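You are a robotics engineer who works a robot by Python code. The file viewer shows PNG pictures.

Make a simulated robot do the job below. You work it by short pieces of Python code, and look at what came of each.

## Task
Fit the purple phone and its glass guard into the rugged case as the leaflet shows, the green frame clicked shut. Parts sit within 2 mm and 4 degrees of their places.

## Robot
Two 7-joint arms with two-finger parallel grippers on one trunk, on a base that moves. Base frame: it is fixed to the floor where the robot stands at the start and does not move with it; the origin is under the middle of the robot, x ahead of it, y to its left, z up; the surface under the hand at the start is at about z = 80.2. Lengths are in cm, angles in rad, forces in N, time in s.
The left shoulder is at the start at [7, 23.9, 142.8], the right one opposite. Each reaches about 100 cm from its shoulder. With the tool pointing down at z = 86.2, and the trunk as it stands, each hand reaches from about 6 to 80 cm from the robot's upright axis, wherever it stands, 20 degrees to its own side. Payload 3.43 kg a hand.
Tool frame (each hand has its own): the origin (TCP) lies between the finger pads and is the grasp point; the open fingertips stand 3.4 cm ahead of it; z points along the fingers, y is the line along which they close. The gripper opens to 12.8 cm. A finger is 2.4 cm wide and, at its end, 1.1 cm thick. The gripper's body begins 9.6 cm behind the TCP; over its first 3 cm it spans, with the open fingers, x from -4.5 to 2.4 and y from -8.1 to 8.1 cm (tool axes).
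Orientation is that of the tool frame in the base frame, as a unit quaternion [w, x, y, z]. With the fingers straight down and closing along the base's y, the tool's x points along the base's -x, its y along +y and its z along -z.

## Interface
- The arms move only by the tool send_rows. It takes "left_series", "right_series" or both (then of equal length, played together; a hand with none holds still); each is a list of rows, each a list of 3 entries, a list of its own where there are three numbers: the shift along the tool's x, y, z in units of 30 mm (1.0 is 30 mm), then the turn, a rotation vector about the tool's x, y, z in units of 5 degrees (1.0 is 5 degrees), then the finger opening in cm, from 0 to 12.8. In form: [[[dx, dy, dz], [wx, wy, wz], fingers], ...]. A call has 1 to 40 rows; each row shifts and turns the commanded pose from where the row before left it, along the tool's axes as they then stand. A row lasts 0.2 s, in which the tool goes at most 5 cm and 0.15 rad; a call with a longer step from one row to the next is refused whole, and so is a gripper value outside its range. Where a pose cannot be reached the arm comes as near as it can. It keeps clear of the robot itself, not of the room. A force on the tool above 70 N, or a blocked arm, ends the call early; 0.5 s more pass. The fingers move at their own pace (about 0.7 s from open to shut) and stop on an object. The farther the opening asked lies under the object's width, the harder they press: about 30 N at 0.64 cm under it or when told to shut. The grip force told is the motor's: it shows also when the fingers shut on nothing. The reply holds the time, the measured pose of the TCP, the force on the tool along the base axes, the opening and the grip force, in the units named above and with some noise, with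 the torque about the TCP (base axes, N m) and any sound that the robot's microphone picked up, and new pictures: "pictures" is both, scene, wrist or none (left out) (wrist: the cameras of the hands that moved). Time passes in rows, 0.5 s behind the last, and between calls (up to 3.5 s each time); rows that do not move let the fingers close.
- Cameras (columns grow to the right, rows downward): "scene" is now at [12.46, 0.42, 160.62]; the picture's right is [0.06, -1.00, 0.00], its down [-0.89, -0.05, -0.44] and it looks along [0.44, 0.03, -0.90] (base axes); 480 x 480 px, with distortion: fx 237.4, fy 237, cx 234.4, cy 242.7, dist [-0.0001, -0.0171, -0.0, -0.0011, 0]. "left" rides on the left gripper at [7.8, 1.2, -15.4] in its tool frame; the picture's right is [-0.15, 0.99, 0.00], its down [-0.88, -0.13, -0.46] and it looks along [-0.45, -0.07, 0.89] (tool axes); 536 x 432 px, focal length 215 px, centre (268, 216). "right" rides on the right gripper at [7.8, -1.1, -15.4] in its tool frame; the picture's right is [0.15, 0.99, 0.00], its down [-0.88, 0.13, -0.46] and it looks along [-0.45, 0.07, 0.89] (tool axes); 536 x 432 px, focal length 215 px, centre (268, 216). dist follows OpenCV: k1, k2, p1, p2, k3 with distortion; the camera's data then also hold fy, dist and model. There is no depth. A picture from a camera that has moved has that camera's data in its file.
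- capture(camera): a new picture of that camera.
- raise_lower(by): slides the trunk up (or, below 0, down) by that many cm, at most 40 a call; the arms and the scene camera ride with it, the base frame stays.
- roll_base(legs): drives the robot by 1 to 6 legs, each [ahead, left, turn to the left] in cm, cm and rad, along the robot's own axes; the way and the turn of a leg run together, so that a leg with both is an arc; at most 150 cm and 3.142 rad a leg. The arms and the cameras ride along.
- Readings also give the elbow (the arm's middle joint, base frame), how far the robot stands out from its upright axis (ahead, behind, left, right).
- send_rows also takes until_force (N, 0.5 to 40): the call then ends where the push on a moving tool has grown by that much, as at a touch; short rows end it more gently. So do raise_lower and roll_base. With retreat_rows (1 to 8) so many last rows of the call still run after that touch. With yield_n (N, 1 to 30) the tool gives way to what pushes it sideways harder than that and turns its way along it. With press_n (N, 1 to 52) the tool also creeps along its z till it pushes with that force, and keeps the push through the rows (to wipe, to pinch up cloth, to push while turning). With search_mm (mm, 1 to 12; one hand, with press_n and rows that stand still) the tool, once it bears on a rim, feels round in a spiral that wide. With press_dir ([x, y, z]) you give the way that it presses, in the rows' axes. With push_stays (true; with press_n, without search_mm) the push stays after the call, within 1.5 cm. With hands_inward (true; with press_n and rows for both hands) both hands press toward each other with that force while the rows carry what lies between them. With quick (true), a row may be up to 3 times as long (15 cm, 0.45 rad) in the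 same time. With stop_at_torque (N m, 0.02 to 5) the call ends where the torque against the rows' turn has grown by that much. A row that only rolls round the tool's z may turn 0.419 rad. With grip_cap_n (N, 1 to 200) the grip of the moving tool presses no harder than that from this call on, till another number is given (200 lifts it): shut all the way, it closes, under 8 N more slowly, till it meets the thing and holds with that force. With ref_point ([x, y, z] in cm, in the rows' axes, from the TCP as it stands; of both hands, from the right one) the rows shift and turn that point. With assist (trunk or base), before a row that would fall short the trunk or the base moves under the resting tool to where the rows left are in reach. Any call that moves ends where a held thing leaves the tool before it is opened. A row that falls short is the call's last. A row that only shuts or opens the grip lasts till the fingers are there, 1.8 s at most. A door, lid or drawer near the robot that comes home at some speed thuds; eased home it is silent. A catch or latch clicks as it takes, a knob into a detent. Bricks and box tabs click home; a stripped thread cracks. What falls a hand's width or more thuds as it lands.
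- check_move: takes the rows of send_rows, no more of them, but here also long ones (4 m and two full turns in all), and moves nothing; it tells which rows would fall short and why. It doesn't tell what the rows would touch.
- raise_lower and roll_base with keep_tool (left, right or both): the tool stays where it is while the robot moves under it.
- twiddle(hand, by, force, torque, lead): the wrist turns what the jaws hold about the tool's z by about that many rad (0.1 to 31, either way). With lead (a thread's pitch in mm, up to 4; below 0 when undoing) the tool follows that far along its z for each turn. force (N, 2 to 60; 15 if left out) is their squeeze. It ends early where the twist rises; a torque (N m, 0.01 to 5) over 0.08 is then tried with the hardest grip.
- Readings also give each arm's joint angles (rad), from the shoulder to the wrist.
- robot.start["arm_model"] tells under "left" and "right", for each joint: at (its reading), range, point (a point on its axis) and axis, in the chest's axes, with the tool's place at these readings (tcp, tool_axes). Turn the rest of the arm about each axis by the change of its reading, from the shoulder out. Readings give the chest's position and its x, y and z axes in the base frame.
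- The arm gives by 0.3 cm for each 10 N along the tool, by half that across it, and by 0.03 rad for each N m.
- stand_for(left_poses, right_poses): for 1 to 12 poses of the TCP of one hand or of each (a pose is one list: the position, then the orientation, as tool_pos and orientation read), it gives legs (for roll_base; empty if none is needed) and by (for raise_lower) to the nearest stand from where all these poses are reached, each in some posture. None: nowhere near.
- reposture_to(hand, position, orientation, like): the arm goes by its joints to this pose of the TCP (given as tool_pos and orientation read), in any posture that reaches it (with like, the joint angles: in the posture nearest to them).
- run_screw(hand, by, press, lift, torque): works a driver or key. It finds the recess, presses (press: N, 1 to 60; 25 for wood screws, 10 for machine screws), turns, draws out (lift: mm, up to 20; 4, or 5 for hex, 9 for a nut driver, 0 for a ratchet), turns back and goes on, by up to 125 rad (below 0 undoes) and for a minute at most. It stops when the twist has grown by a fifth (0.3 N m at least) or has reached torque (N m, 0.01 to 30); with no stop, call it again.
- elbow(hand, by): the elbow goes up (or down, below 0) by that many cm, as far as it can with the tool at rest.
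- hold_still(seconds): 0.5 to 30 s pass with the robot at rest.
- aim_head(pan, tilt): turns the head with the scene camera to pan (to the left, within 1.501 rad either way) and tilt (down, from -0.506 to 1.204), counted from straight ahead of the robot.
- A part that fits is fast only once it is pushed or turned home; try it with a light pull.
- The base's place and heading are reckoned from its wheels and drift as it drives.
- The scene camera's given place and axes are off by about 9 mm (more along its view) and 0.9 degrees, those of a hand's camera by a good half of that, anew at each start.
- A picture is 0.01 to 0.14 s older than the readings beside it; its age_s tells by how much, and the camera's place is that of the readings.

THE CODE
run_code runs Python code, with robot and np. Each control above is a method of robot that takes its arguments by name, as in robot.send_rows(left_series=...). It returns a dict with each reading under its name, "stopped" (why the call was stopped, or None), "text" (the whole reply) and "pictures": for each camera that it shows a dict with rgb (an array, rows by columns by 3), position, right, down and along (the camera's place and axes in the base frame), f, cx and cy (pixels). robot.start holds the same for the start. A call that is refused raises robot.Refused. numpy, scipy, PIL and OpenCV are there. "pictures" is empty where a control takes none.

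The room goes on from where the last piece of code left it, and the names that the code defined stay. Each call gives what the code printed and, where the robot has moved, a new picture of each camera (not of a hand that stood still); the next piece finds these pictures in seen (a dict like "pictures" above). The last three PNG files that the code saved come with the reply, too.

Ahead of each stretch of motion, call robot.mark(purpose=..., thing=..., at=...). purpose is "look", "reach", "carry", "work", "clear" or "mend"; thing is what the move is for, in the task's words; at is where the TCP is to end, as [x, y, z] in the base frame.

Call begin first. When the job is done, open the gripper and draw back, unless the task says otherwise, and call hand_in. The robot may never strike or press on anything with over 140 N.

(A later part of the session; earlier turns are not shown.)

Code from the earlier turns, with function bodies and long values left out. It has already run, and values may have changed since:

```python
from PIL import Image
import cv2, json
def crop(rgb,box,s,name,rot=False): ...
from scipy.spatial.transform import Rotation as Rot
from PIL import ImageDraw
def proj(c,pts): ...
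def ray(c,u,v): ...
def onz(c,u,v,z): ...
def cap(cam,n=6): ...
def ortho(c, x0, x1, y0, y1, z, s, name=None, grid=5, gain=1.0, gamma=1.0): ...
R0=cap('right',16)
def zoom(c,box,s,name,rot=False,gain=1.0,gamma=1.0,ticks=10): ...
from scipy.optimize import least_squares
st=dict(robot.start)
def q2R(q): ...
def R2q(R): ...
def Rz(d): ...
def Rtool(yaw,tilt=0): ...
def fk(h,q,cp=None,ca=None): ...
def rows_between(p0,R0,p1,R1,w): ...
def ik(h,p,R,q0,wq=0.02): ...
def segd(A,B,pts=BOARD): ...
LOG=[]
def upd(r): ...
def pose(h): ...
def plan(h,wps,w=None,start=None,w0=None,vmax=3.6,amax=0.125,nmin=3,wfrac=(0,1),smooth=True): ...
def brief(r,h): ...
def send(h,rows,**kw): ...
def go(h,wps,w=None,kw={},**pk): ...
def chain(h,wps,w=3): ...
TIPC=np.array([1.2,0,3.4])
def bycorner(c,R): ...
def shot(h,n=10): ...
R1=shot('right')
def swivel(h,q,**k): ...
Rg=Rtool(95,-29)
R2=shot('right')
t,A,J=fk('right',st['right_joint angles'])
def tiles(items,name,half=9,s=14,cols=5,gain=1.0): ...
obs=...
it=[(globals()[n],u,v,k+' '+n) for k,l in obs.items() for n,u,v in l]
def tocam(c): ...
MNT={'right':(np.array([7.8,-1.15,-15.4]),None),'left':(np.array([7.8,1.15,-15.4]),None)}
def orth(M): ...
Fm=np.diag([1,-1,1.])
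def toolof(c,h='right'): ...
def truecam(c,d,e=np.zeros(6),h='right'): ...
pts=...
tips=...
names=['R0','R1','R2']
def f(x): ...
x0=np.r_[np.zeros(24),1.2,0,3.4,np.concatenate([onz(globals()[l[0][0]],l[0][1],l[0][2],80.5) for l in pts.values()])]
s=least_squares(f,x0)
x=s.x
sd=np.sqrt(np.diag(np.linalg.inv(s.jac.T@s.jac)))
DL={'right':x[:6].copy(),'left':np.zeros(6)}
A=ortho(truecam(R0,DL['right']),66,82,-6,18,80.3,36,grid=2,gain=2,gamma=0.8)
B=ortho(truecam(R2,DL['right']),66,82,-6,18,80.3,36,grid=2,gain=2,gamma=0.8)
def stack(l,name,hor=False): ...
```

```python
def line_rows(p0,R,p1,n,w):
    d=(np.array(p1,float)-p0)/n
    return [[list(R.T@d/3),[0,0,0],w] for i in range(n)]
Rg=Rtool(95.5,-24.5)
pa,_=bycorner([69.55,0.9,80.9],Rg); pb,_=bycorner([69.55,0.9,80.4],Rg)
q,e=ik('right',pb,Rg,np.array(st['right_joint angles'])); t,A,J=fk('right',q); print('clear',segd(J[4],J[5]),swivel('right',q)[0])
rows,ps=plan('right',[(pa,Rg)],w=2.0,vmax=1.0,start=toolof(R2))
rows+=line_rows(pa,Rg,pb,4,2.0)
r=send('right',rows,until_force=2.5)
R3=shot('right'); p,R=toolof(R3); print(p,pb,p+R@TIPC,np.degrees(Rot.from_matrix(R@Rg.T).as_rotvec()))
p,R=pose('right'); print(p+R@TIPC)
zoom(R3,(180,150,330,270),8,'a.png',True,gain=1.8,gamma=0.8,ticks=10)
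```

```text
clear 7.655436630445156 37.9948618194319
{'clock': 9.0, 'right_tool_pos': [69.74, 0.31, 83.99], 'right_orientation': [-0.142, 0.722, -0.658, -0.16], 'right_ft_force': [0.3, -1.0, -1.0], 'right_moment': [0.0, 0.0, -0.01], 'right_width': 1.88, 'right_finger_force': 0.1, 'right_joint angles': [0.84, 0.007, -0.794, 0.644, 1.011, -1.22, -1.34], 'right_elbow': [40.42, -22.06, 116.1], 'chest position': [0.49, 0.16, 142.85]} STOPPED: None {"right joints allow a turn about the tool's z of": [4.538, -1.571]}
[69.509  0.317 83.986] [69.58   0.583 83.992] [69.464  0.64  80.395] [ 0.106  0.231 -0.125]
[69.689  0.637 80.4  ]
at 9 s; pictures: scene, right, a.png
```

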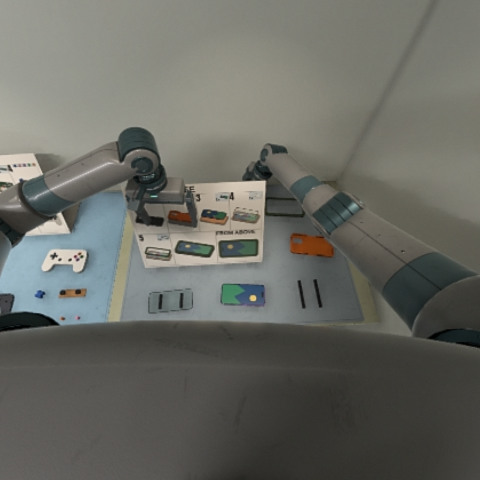

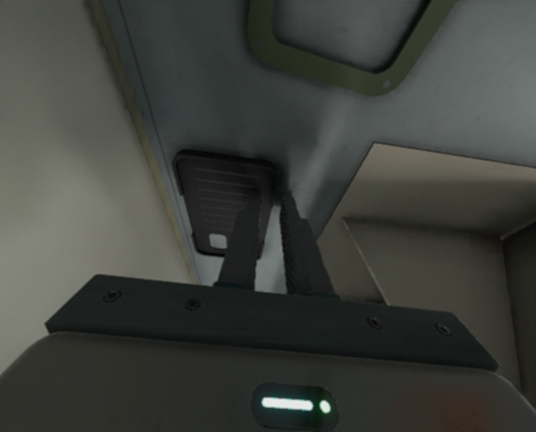

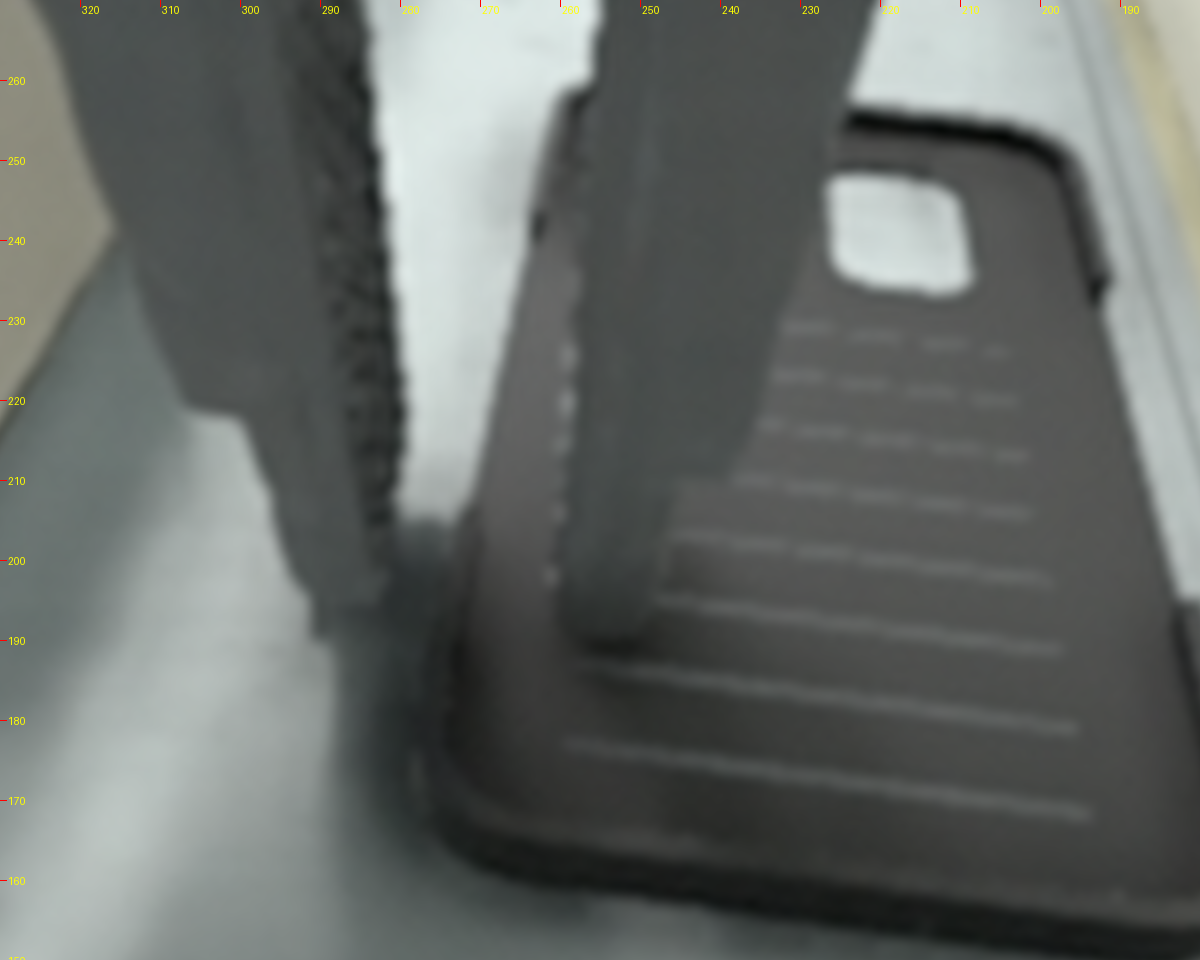

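```python
Z=lambda w,n=1:[[[0,0,0],[0,0,0],w] for i in range(n)]
r=send('right',Z(0.0,1))
R4=shot('right')
if st['right_finger_force']>10:
    robot.mark(purpose='carry',thing='black shell of the rugged case',at=[35,-10.5,84])
    p,R=pose('right')
    go('right',[(p+[-0.1,-0.3,1.3],R),(p+[-0.4,-3,3],R)],vmax=1.2)
    R5=shot('right')
    A=zoom(R4,(170,140,320,270),6,None,True,gain=1.8,gamma=0.8)[0]; B=zoom(R5,(170,140,320,270),6,None,True,gain=1.8,gamma=0.8)[0]
    stack([A,B],'a.png',True)
    print(swivel('right',st['right_joint angles']))
```

```text
{'clock': 9.6, 'right_tool_pos': [69.73, 0.35, 83.97], 'right_orientation': [-0.141, 0.723, -0.658, -0.159], 'right_ft_force': [-0.3, -1.4, 2.1], 'right_moment': [0.03, -0.04, 0.13], 'right_width': 0.16, 'right_finger_force': 30.1, 'right_joint angles': [0.841, 0.003, -0.794, 0.637, 1.011, -1.22, -1.344], 'right_elbow': [40.46, -21.92, 115.8], 'chest position': [0.47, 0.15, 142.85]} STOPPED: None {'left_mean force': [-0.62, 0.05, 0.21], 'right_mean force': [0.15, -0.73, 1.17], "right joints allow a turn about the tool's z of": [4.538, -1.571]}
{'clock': 11.2, 'right_tool_pos': [69.36, -2.55, 87.04], 'right_orientation': [-0.141, 0.722, -0.658, -0.16], 'right_ft_force': [-0.2, 0.9, 0.1], 'right_moment': [-0.06, 0.01, 0.03], 'right_width': 0.16, 'right_finger_force': 29.6, 'right_joint angles': [0.81, 0.105, -0.784, 0.852, 1.012, -1.319, -1.258], 'right_elbow': [39.31, -26.18, 115.15], 'chest position': [0.49, 0.13, 142.85]} STOPPED: None {"right joints allow a turn about the tool's z of": [4.538, -1.745]}
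rows 6 err [0.03 0.1  0.07] [ 0.09  0.1  -0.06]
(np.float64(39.61960982651181), np.float64(12.59834446467356), np.float64(72.46695224546252), array([ 39.54 , -26.056, 115.022]), array([ 69.839, -12.363, 108.83 ]))
at 11 s; pictures: scene, right, a.png
```

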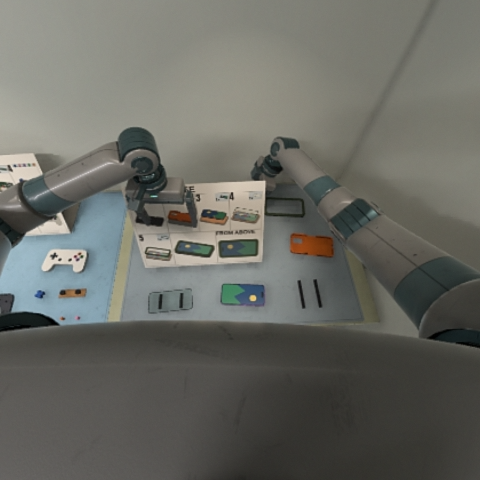

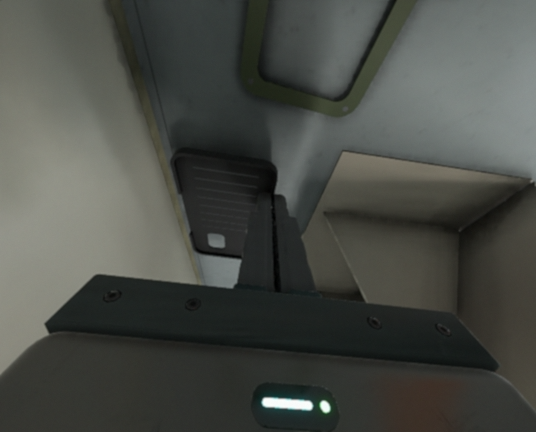

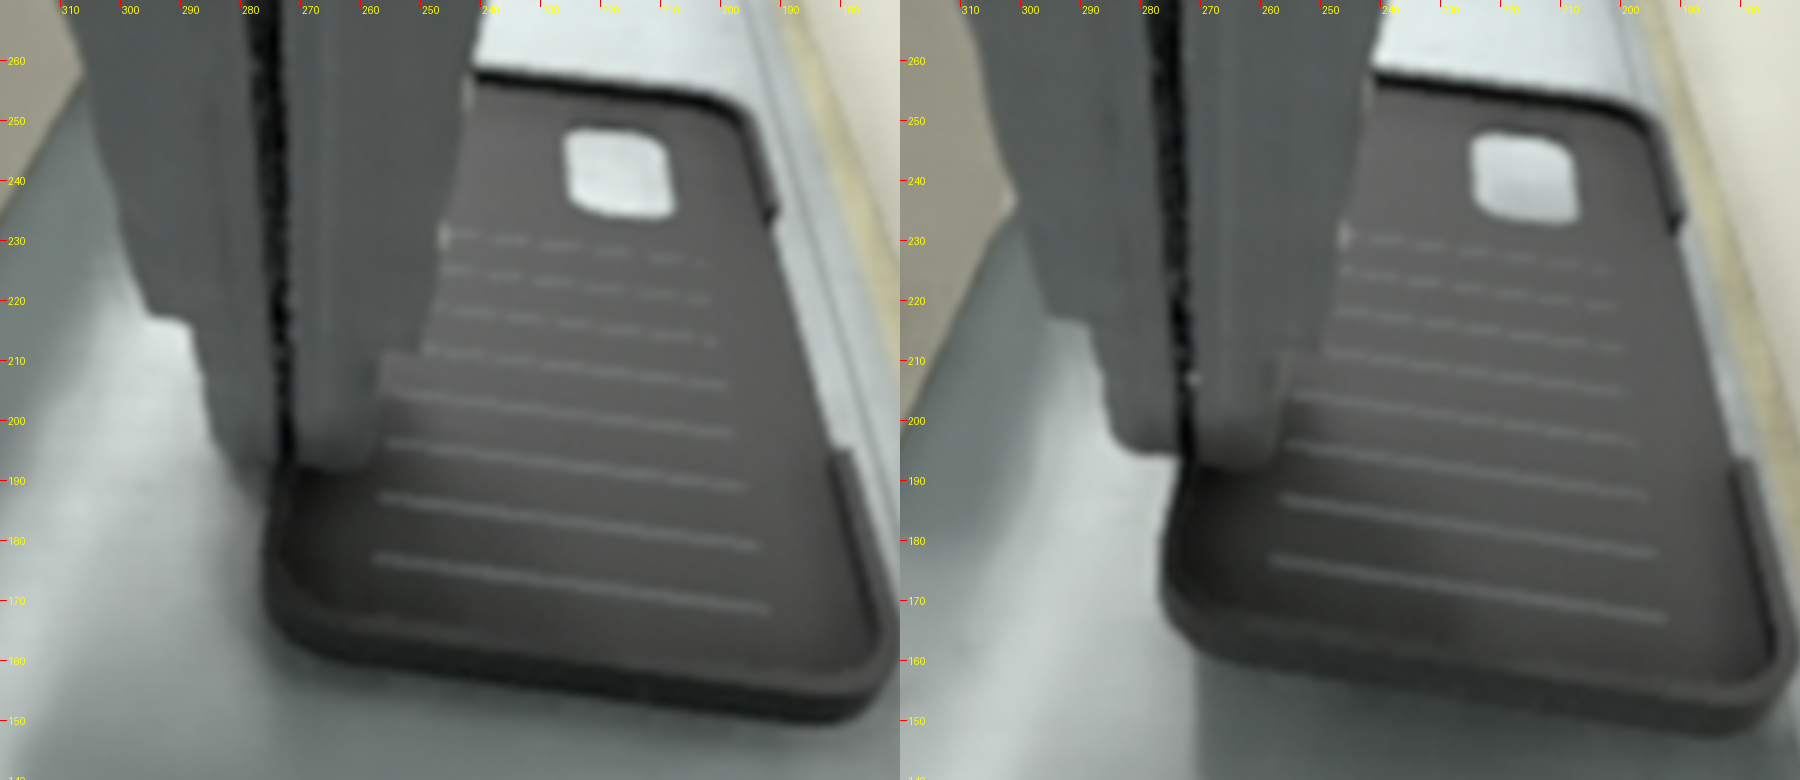

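```python
def jac(h,q,**k):
    t,A,_=fk(h,q,**k); J=np.zeros((6,7))
    for i in range(7):
        d=np.array(q,float); d[i]+=1e-4; t2,A2,_=fk(h,d,**k)
        J[:3,i]=(t2-t)/1e-4/100; J[3:,i]=Rot.from_matrix(A2@A.T).as_rotvec()/1e-4
    return t,A,J
def simul(h,q,poses,**k):
    q=np.array(q,float); out=[]
    for i,(p,R) in enumerate(poses):
        kk={a:(b[i] if isinstance(b,list) else b) for a,b in k.items()}
        for it in range(4):
            t,A,J=jac(h,q,**kk); e=np.r_[(p-t)/100,Rot.from_matrix(R@A.T).as_rotvec()]
            q=q+J.T@np.linalg.solve(J@J.T+1e-5*np.eye(6),e)*(0.5 if it==0 else 1)
        out.append(q.copy())
    return np.array(out)
prev=robot.start
for l in LOG:
    q0=prev['right_joint angles']; q1=l['right_joint angles']
    a=fk('right',q0); b=fk('right',q1)
    rows,ps=plan('right',[(b[0],orth(b[1]))],start=(a[0],orth(a[1])))
    print(simul('right',q0,ps)[-1].round(2),np.round(q1,2)); prev=l
```

```text
[ 0.62  0.32 -0.54  1.36  0.86 -1.48 -0.8 ] [ 0.66  0.38 -0.67  1.36  0.94 -1.4  -0.74]
[ 0.83  0.07 -0.76  0.75  1.07 -1.27 -1.35] [ 0.83  0.06 -0.76  0.75  1.07 -1.27 -1.35]
[ 0.84  0.01 -0.8   0.64  1.01 -1.22 -1.34] [ 0.84  0.01 -0.79  0.64  1.01 -1.22 -1.34]
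[ 0.84  0.   -0.79  0.64  1.01 -1.22 -1.34] [ 0.84  0.   -0.79  0.64  1.01 -1.22 -1.34]
[ 0.81  0.11 -0.79  0.85  1.02 -1.32 -1.26] [ 0.81  0.1  -0.78  0.85  1.01 -1.32 -1.26]
at 11 s; pictures: none, as the robot has not moved
```

```python
def wallgap(E): return E[1]-(-46.2+0.09*(E[0]-34))-8.2
def simplan(legs,q,cp,start,verbose=True):
    res=[]
    for name,wps in legs:
        rows,ps=plan('right',wps,start=start); Q=simul('right',q,ps,cp=cp); q=Q[-1]; start=ps[-1]
        Js=[fk('right',a,cp=cp) for a in Q]
        if verbose: print('  %-10s n=%d wallgap %.1f'%(name,len(rows),min(wallgap(J[2][3]) for J in Js)),'elbow z %.0f'%min(J[2][3][2] for J in Js),'board %.1f'%min(segd(J[2][4],J[2][5]) for J in Js),'j6 %.2f'%Q[:,5].min(),q.round(2),'err %.1f'%np.linalg.norm(Js[-1][0]-start[0]))
    return q,start
T=-24.5
carry=[bycorner([63,-14,84.5],Rtool(72,T)),bycorner([52,-14.5,84.5],Rtool(38,T)),bycorner([42,-12,84],Rtool(15,T)),bycorner([35.2,-10.5,83],Rtool(8,T))]
legs=[('shell',carry),('toliner',[([40,-16,90],Rtool(25,-15)),([52.2,-25,88],Rtool(87)),([52.2,-25,84],Rtool(87))]),
('liner',[([52,-24,88],Rtool(80)),([42,-14,87],Rtool(8)),([42,-14,84],Rtool(8))]),
('tophone',[([40,-12,89],Rtool(0)),([32.8,-1.2,88],Rtool(-90)),([32.8,-1.2,84],Rtool(-90))]),
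('phone',[([33,-2,88],Rtool(-85)),([41,-14,87],Rtool(8)),([41,-14,84],Rtool(8))]),
('toguard',[([40,-12,89],Rtool(0)),([30,23,88],Rtool(-82)),([30,23,84],Rtool(-82))]),
('guard',[([30,22,88],Rtool(-80)),([41,-14,87],Rtool(8)),([41,-14,84],Rtool(8))]),
('toframe',[([43,-16,89],Rtool(15)),([69,-17.1,88],Rtool(89)),([69,-17.1,83.8],Rtool(89))]),
('frame',[([68,-17,88],Rtool(85)),([41,-14,87],Rtool(8)),([41,-14,84],Rtool(8))])]
cp0=np.array(st['chest position'])
for sh in [15,20,25]:
    print(sh)
    q,s_=simplan([('out',[bycorner([68.8,-6.5,84],Rtool(93,T))])],st['right_joint angles'],cp0,pose('right'))
    cps=[cp0+np.array([-0.087,1,0])*sh*k/10 for k in range(1,11)]
    q=simul('right',q,[s_]*10,cp=cps)[-1]; J=fk('right',q,cp=cps[-1])[2]; print('  shift',q.round(2),'board',segd(J[4],J[5]))
    simplan(legs,q,cps[-1],s_)
```

```text
15
  out        n=4 wallgap 8.1 elbow z 114 board 11.4 j6 -1.34 [ 0.78  0.18 -0.76  0.94  1.02 -1.34 -1.23] err 0.0
  shift [ 0.8   0.35 -0.69  0.85  1.13 -1.38 -1.47] board 12.92183504385886
  shell      n=15 wallgap 5.3 elbow z 106 board 13.6 j6 -1.37 [-0.34  0.49 -0.31  2.24  0.17 -1.33  0.41] err 0.0
  toliner    n=15 wallgap 0.7 elbow z 106 board 20.0 j6 -1.51 [ 0.42  0.76 -0.69  1.51  0.85 -1.44 -1.08] err 0.0
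  liner      n=15 wallgap 1.7 elbow z 106 board 17.3 j6 -1.79 [ 0.09  0.53 -0.42  1.88  0.52 -1.71  0.38] err 0.0
  tophone    n=18 wallgap 10.8 elbow z 100 board 17.8 j6 -2.03 [-0.21 -0.06 -0.17  2.08 -0.1  -1.88  1.69] err 0.0
  phone      n=17 wallgap 9.9 elbow z 100 board 18.1 j6 -2.02 [ 0.07  0.54 -0.42  1.9   0.52 -1.71  0.39] err 0.0
  toguard    n=17 wallgap 10.6 elbow z 100 board 18.5 j6 -2.04 [-0.19 -0.32 -0.59  1.79 -0.38 -1.8   1.91] err 0.0
  guard      n=17 wallgap 9.7 elbow z 100 board 18.1 j6 -2.02 [ 0.07  0.54 -0.43  1.9   0.53 -1.71  0.4 ] err 0.0
  toframe    n=16 wallgap 7.0 elbow z 106 board 12.2 j6 -1.79 [ 0.82  0.37 -0.81  0.8   0.8  -1.36 -1.32] err 0.0
  frame      n=15 wallgap 7.6 elbow z 106 board 11.0 j6 -1.78 [ 0.07  0.55 -0.44  1.9   0.53 -1.7   0.4 ] err 0.0
20
  out        n=4 wallgap 8.1 elbow z 114 board 11.4 j6 -1.34 [ 0.78  0.18 -0.76  0.94  1.02 -1.34 -1.23] err 0.0
  shift [ 0.82  0.39 -0.67  0.75  1.17 -1.38 -1.59] board 12.231736305655073
  shell      n=15 wallgap 7.9 elbow z 108 board 13.0 j6 -1.38 [-0.38  0.58 -0.22  2.21  0.28 -1.26  0.38] err 0.0
  toliner    n=15 wallgap 3.7 elbow z 109 board 20.0 j6 -1.46 [ 0.42  0.8  -0.67  1.42  0.9  -1.39 -1.19] err 0.0
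  liner      n=15 wallgap 5.1 elbow z 108 board 17.3 j6 -1.72 [ 0.08  0.62 -0.4   1.84  0.61 -1.65  0.34] err 0.0
  tophone    n=18 wallgap 12.2 elbow z 100 board 17.8 j6 -2.02 [-0.19  0.05 -0.12  2.09  0.03 -1.89  1.71] err 0.0
  phone      n=17 wallgap 11.3 elbow z 100 board 18.1 j6 -2.01 [ 0.06  0.63 -0.39  1.87  0.61 -1.64  0.35] err 0.0
  toguard    n=17 wallgap 12.0 elbow z 100 board 18.5 j6 -2.04 [-0.18 -0.22 -0.56  1.88 -0.29 -1.84  1.89] err 0.0
  guard      n=17 wallgap 11.0 elbow z 100 board 18.1 j6 -2.02 [ 0.06  0.64 -0.4   1.87  0.61 -1.64  0.36] err 0.0
  toframe    n=16 wallgap 8.8 elbow z 108 board 12.2 j6 -1.71 [ 0.85  0.41 -0.8   0.7   0.84 -1.32 -1.43] err 0.0
  frame      n=15 wallgap 9.4 elbow z 108 board 11.0 j6 -1.70 [ 0.07  0.65 -0.41  1.87  0.62 -1.63  0.36] err 0.0
25
  out        n=4 wallgap 8.1 elbow z 114 board 11.4 j6 -1.34 [ 0.78  0.18 -0.76  0.94  1.02 -1.34 -1.23] err 0.0
  shift [ 0.87  0.41 -0.65  0.61  1.19 -1.39 -1.72] board 11.338506431134284
  shell      n=15 wallgap 10.7 elbow z 111 board 12.2 j6 -1.39 [-0.41  0.67 -0.14  2.16  0.4  -1.17  0.35] err 0.0
  toliner    n=15 wallgap 7.0 elbow z 111 board 20.0 j6 -1.42 [ 0.44  0.84 -0.65  1.32  0.95 -1.35 -1.3 ] err 0.0
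  liner      n=15 wallgap 8.9 elbow z 110 board 17.3 j6 -1.63 [ 0.08  0.71 -0.38  1.79  0.69 -1.57  0.29] err 0.0
  tophone    n=18 wallgap 13.8 elbow z 101 board 17.8 j6 -1.99 [-0.19  0.17 -0.08  2.08  0.16 -1.87  1.73] err 0.0
  phone      n=17 wallgap 13.0 elbow z 101 board 18.1 j6 -1.98 [ 0.06  0.72 -0.37  1.81  0.69 -1.57  0.3 ] err 0.0
  toguard    n=17 wallgap 13.6 elbow z 100 board 18.5 j6 -2.04 [-0.16 -0.12 -0.53  1.96 -0.19 -1.87  1.89] err 0.0
  guard      n=17 wallgap 12.7 elbow z 100 board 18.1 j6 -2.02 [ 0.06  0.73 -0.39  1.81  0.7  -1.56  0.31] err 0.0
  toframe    n=16 wallgap 11.1 elbow z 111 board 11.4 j6 -1.62 [ 0.9   0.41 -0.78  0.52  0.87 -1.26 -1.58] err 0.0
  frame      n=15 wallgap 11.6 elbow z 111 board 11.0 j6 -1.61 [ 0.06  0.74 -0.4   1.81  0.7  -1.55  0.31] err 0.0
at 11 s; pictures: none, as the robot has not moved
```

```python
go('right',[bycorner([68.6,-6.5,84],Rtool(93,T))],vmax=2)
R6=shot('right'); S6=cap('scene',10)
print(st['stands out'])
r=upd(robot.roll_base(legs=[[-2.1,24,0]],keep_tool='right')); print(r['text'])
R7=shot('right'); S7=cap('scene',16)
zoom(S7,(190,150,400,290),6,'a.png',gain=1.2,ticks=20)
print(toolof(R6),toolof(R7))
```

```text
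{'clock': 12.6, 'right_tool_pos': [68.47, -6.9, 87.69], 'right_orientation': [-0.145, 0.71, -0.672, -0.153], 'right_ft_force': [0.2, 0.0, -0.6], 'right_moment': [-0.04, 0.05, 0.01], 'right_width': 0.16, 'right_finger_force': 29.4, 'right_joint angles': [0.757, 0.204, -0.759, 1.004, 1.012, -1.351, -1.201], 'right_elbow': [37.8, -30.53, 113.68], 'chest position': [0.67, 0.07, 142.94]} STOPPED: None {"right joints allow a turn about the tool's z of": [4.712, -1.745]}
rows 5 err [-0.15 -0.08  0.1 ] [-0.16 -0.02  0.15]
[75.3, 29.9, 58.6, 39.0]
clock: 17.9
left_tool_pos: [45.96, 44.38, 103.44]
left_orientation: [-0.001, 0.001, 1.0, 0.0]
left_ft_force: [-0.1, 0.3, -0.2]
left_moment: [0.05, -0.01, 0.03]
left_width: 12.81
left_finger_force: 0.2
left_joint angles: [0.82, 0.73, -1.066, 2.129, 1.082, -1.803, 1.199]
left_elbow: [31.09, 74.24, 121.4]
right_tool_pos: [68.42, -7.27, 87.72]
right_orientation: [-0.145, 0.709, -0.673, -0.152]
right_ft_force: [0.5, 0.8, -0.2]
right_moment: [-0.04, 0.02, -0.05]
right_width: 0.16
right_finger_force: 29.8
right_joint angles: [0.824, 0.433, -0.635, 0.731, 1.173, -1.405, -1.653]
right_elbow: [35.76, -16.62, 117.82]
trunk travel left (down, up): [-90.9, 3.1]
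robot x, y, heading: [-2.14, 23.72, -0.002]
stands out: [77.5, 29.9, 58.6, 48.6]
chest position: [-1.5, 23.74, 142.9]
chest axes: [[1.0, -0.0014, -0.0043], [0.0014, 1.0, -0.0002], [0.0043, 0.0002, 1.0]]
head pan, tilt: [0.058, 1.107]
(array([68.48 , -6.9  , 87.684]), array([[ 0.049, -0.999, -0.019],
       [-0.91 , -0.052,  0.412],
       [-0.412, -0.003, -0.911]])) (array([68.32 , -7.264, 87.464]), array([[ 0.049, -0.999, -0.021],
       [-0.91 , -0.053,  0.412],
       [-0.412, -0.001, -0.911]]))
at 18 s; pictures: scene, right, left, a.png
```

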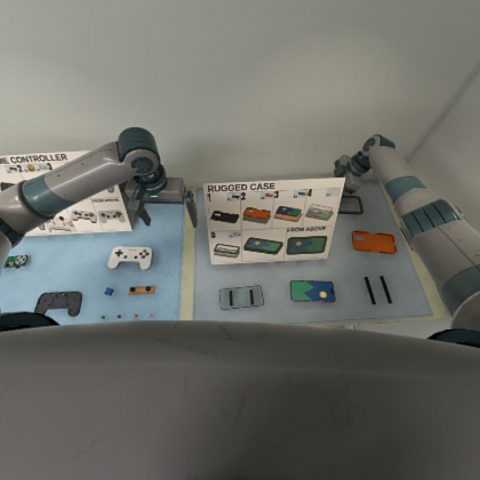

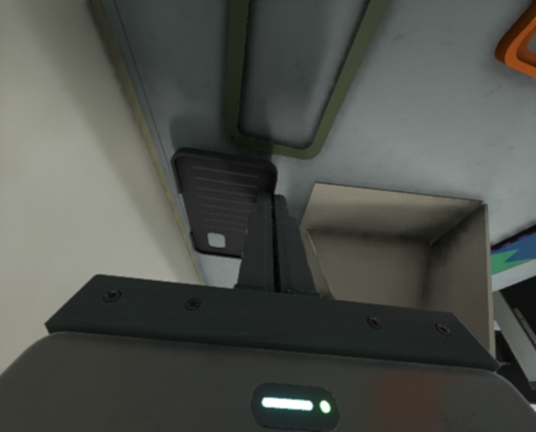

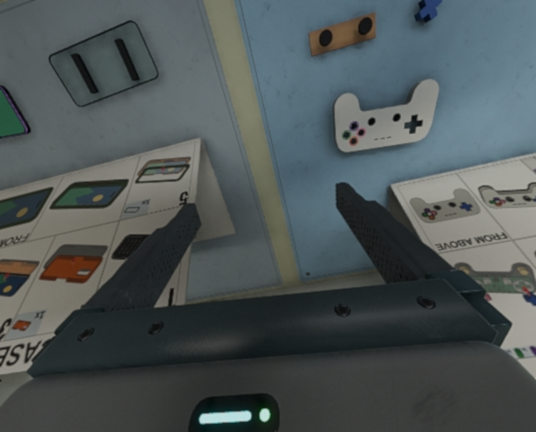

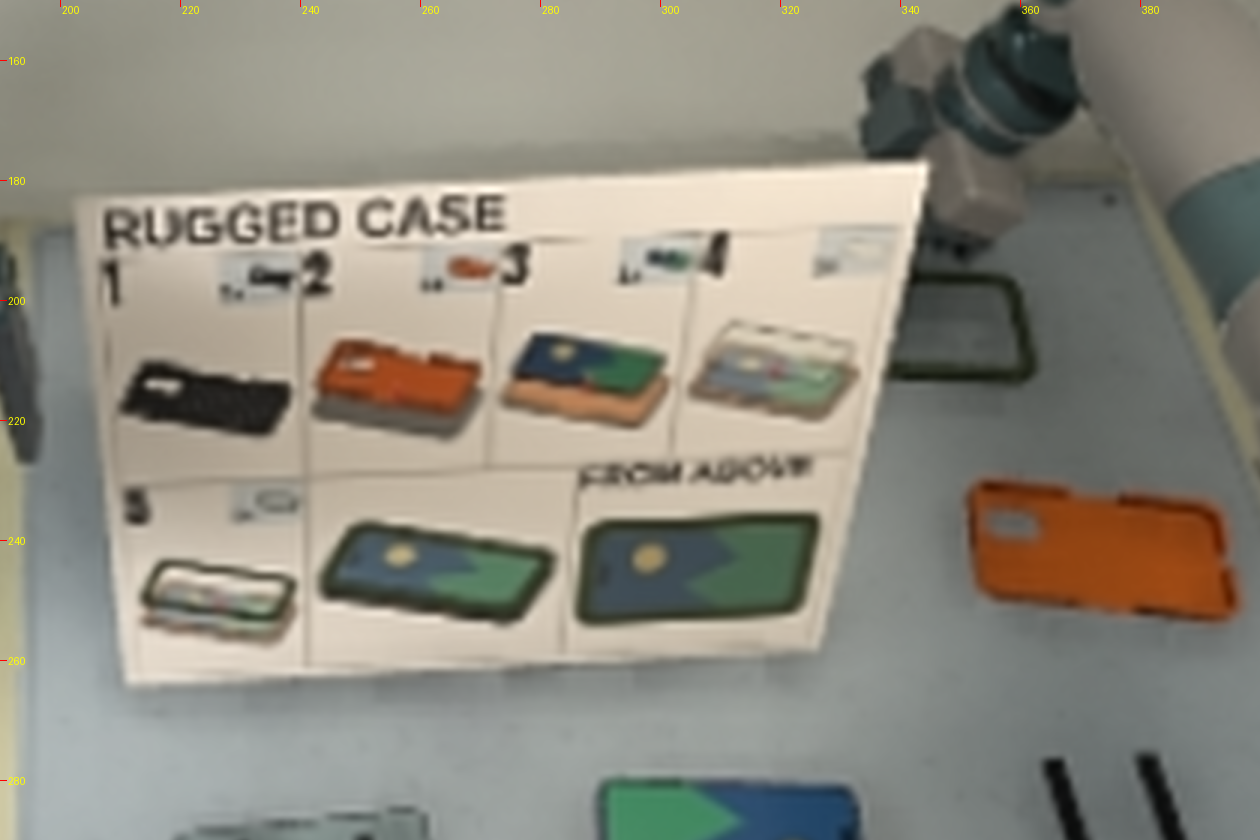

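```python
L1=shot('left')
carry=[bycorner([63,-14,84.5],Rtool(72,T)),bycorner([52,-14.5,84.5],Rtool(38,T)),bycorner([42,-12,84.2],Rtool(15,T)),bycorner([35.2,-10.7,82.8],Rtool(8,T))]
simplan([('shell',carry)],st['right_joint angles'],np.array(st['chest position']),pose('right'))
go('right',carry)
R8=shot('right'); S8=cap('scene',10)
c=truecam(R8,DL['right']); print(c['tp'],c['tp']+c['tR']@TIPC)
ortho(c,24,62,-36,8,80.3,27,'a.png',grid=2,gain=1.5,gamma=0.9)
zoom(L1,(35,5,175,120),8,'b.png',True,gain=1.6)
```

```text
shell      n=15 wallgap 10.5 elbow z 109 board 12.8 j6 -1.40 [-0.41  0.62 -0.14  2.17  0.37 -1.2   0.32] err 0.0
{'clock': 22.1, 'right_tool_pos': [34.81, -10.75, 86.37], 'right_orientation': [0.212, -0.069, 0.975, 0.018], 'right_ft_force': [-0.1, 0.5, -1.0], 'right_moment': [0.03, -0.02, 0.0], 'right_width': 0.16, 'right_finger_force': 29.8, 'right_joint angles': [-0.415, 0.618, -0.126, 2.175, 0.374, -1.196, 0.307], 'right_elbow': [-6.68, -24.6, 109.7], 'chest position': [-1.81, 23.7, 142.97]} STOPPED: None {"right joints allow a turn about the tool's z of": [2.269, -4.887]}
rows 15 err [-0.08 -0.01 -0.02] [ 0.34 -0.01  0.17]
[ 34.808 -10.607  86.294] [ 35.121 -10.541  82.703]
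at 22 s; pictures: scene, right, a.png, b.png
```

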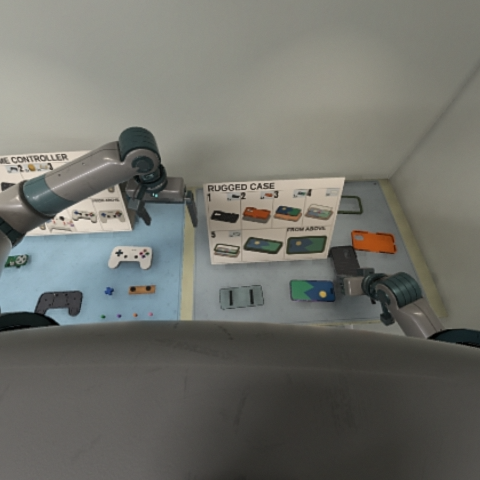

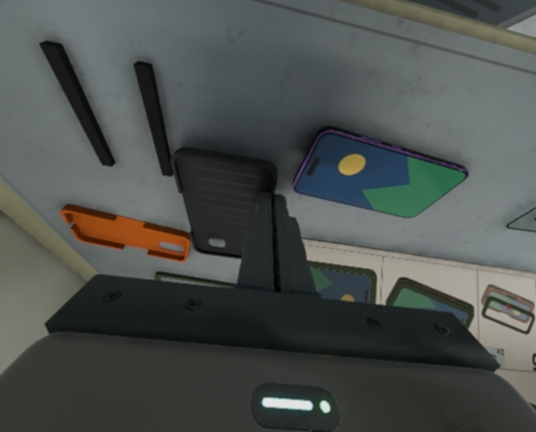

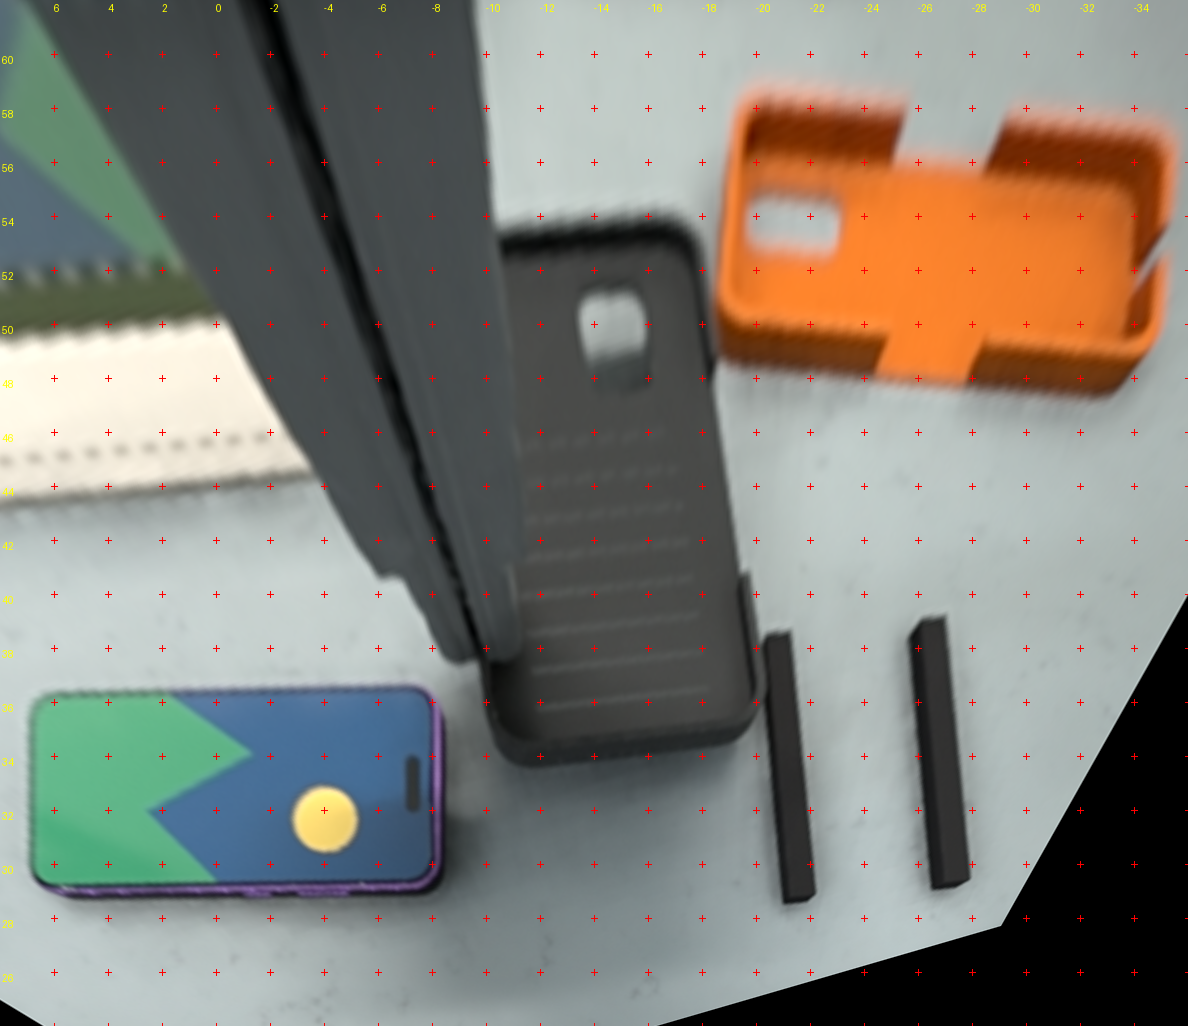

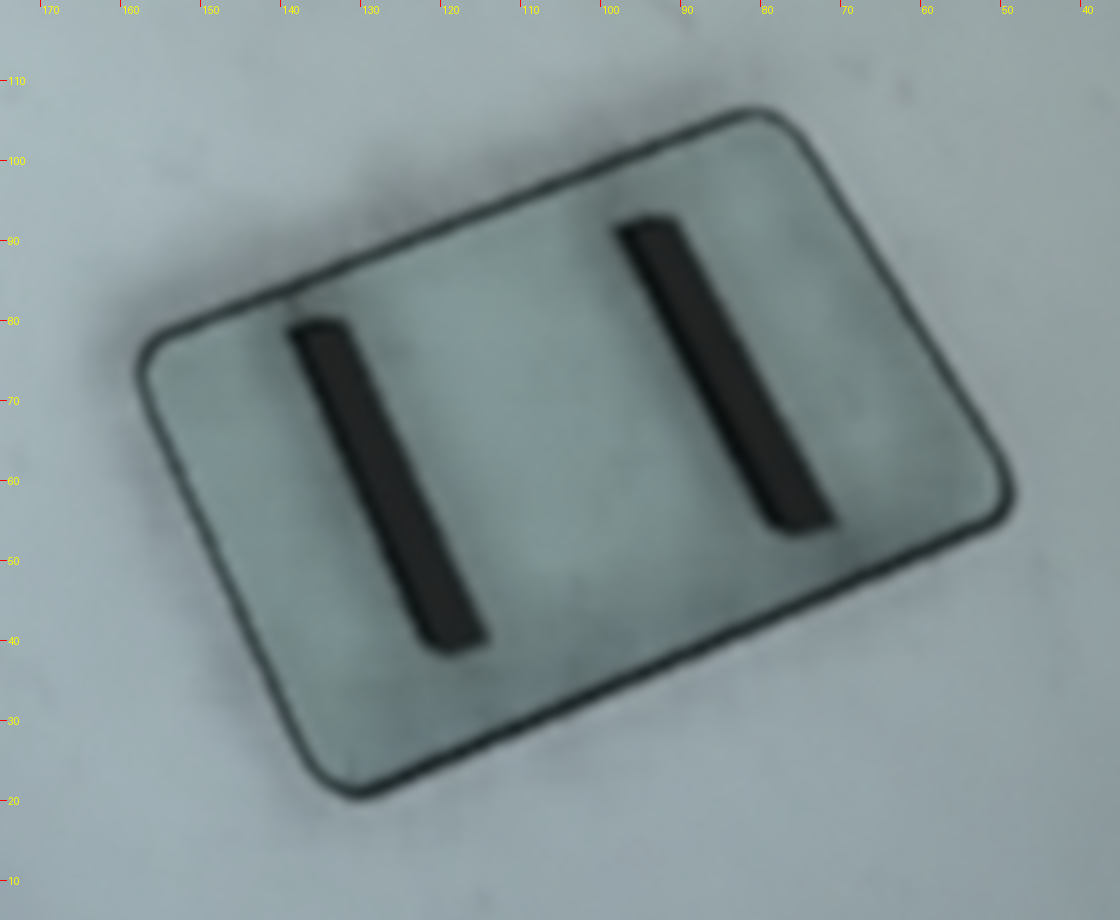

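```python
p0,R=toolof(R8)
Rp=Rtool(8,T)
pa,_=bycorner([35.2,-10.7,80.85],Rp); pb,_=bycorner([35.2,-10.7,80.42],Rp)
rows,ps=plan('right',[(pa,Rp)],vmax=1.0,start=(p0,R))
rows+=line_rows(pa,Rp,pb,3,0.0)
r=send('right',rows,until_force=4)
R9=shot('right'); p,R=toolof(R9); print(p+R@TIPC)
if (p+R@TIPC)[2]<80.6:
    robot.mark(purpose='clear',thing='black shell of the rugged case',at=[36,-11,88])
    r=send('right',Z(1.2))
    R10=shot('right'); c=truecam(R10,DL['right'])
    ortho(c,24,62,-36,8,80.3,27,'a.png',grid=2,gain=1.5,gamma=0.9)
```

```text
{'clock': 23.9, 'right_tool_pos': [35.05, -10.74, 84.1], 'right_orientation': [0.212, -0.069, 0.975, 0.014], 'right_ft_force': [-0.1, 0.4, 2.0], 'right_moment': [0.04, -0.07, 0.04], 'right_width': 0.16, 'right_finger_force': 30.6, 'right_joint angles': [-0.41, 0.597, -0.147, 2.112, 0.347, -1.145, 0.29], 'right_elbow': [-6.54, -23.89, 108.88], 'chest position': [-1.83, 23.71, 142.98]} STOPPED: None {"right joints allow a turn about the tool's z of": [2.094, -5.061]}
[ 35.249 -10.658  80.519]
{'clock': 24.5, 'right_tool_pos': [35.02, -10.77, 84.07], 'right_orientation': [0.211, -0.069, 0.975, 0.014], 'right_ft_force': [-0.4, -0.5, 1.6], 'right_moment': [-0.03, -0.03, 0.01], 'right_width': 1.15, 'right_finger_force': 0.0, 'right_joint angles': [-0.412, 0.599, -0.145, 2.112, 0.349, -1.143, 0.288], 'right_elbow': [-6.34, -23.89, 109.0], 'chest position': [-1.84, 23.72, 142.97]} STOPPED: None {'left_mean force': [-0.21, 0.05, 0.47], 'right_mean force': [0.45, 0.79, 2.22], "right joints allow a turn about the tool's z of": [2.094, -5.061]}
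at 25 s; pictures: scene, right, a.png
```

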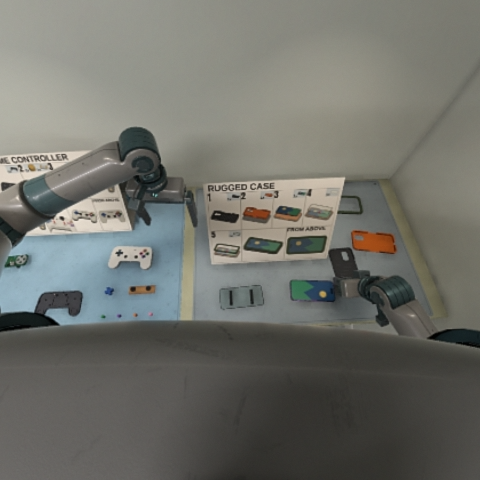

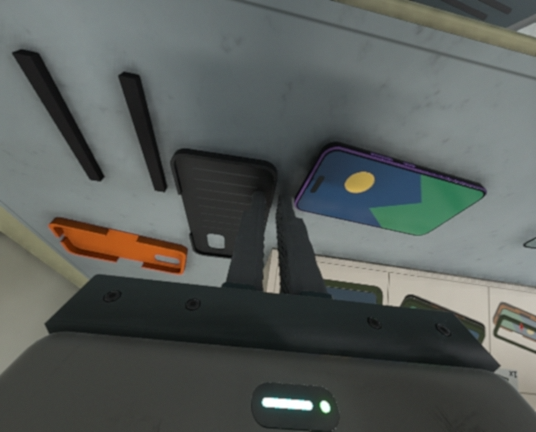

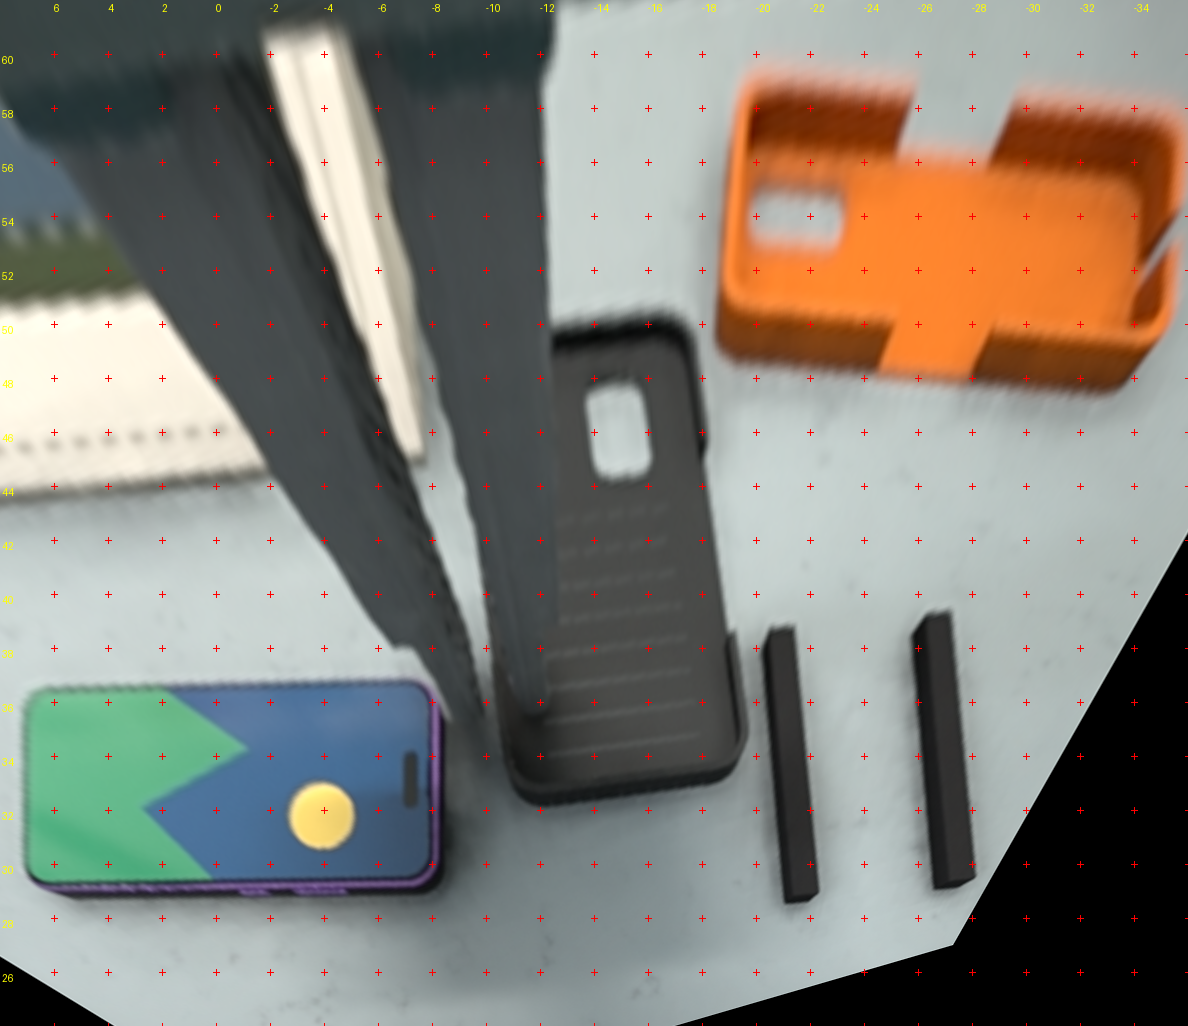

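```python
robot.mark(purpose='reach',thing='orange liner of the rugged case',at=[52,-26,84])
p0,R=toolof(R10)
go('right',[(p0+[0,0,1.8],R),([42,-14.5,88],Rtool(12))],w=10.5,start=(p0,R),wfrac=(0.4,1),vmax=2)
R11=shot('right'); c=truecam(R11,DL['right']); print(c['tp'])
ortho(c,24,62,-36,8,80.3,27,'a.png',grid=2,gain=1.5,gamma=0.9)
zoom(R11,(150,20,380,270),4.5,'b.png',True,gain=2,gamma=0.8)
```

```text
{'clock': 26.6, 'right_tool_pos': [42.06, -14.68, 87.84], 'right_orientation': [0.001, -0.105, 0.994, 0.0], 'right_ft_force': [0.0, 0.3, -0.1], 'right_moment': [0.0, -0.01, 0.02], 'right_width': 10.51, 'right_finger_force': 0.0, 'right_joint angles': [0.065, 0.675, -0.274, 1.895, 0.674, -1.717, 0.206], 'right_elbow': [10.04, -26.45, 109.38], 'chest position': [-1.69, 23.74, 142.95]} STOPPED: None {"right joints allow a turn about the tool's z of": [3.491, -3.665]}
rows 8 err [ 0.06 -0.18 -0.16] [ 0.01 -0.11  0.06]
[ 42.074 -14.509  87.929]
at 27 s; pictures: scene, right, a.png, b.png
```

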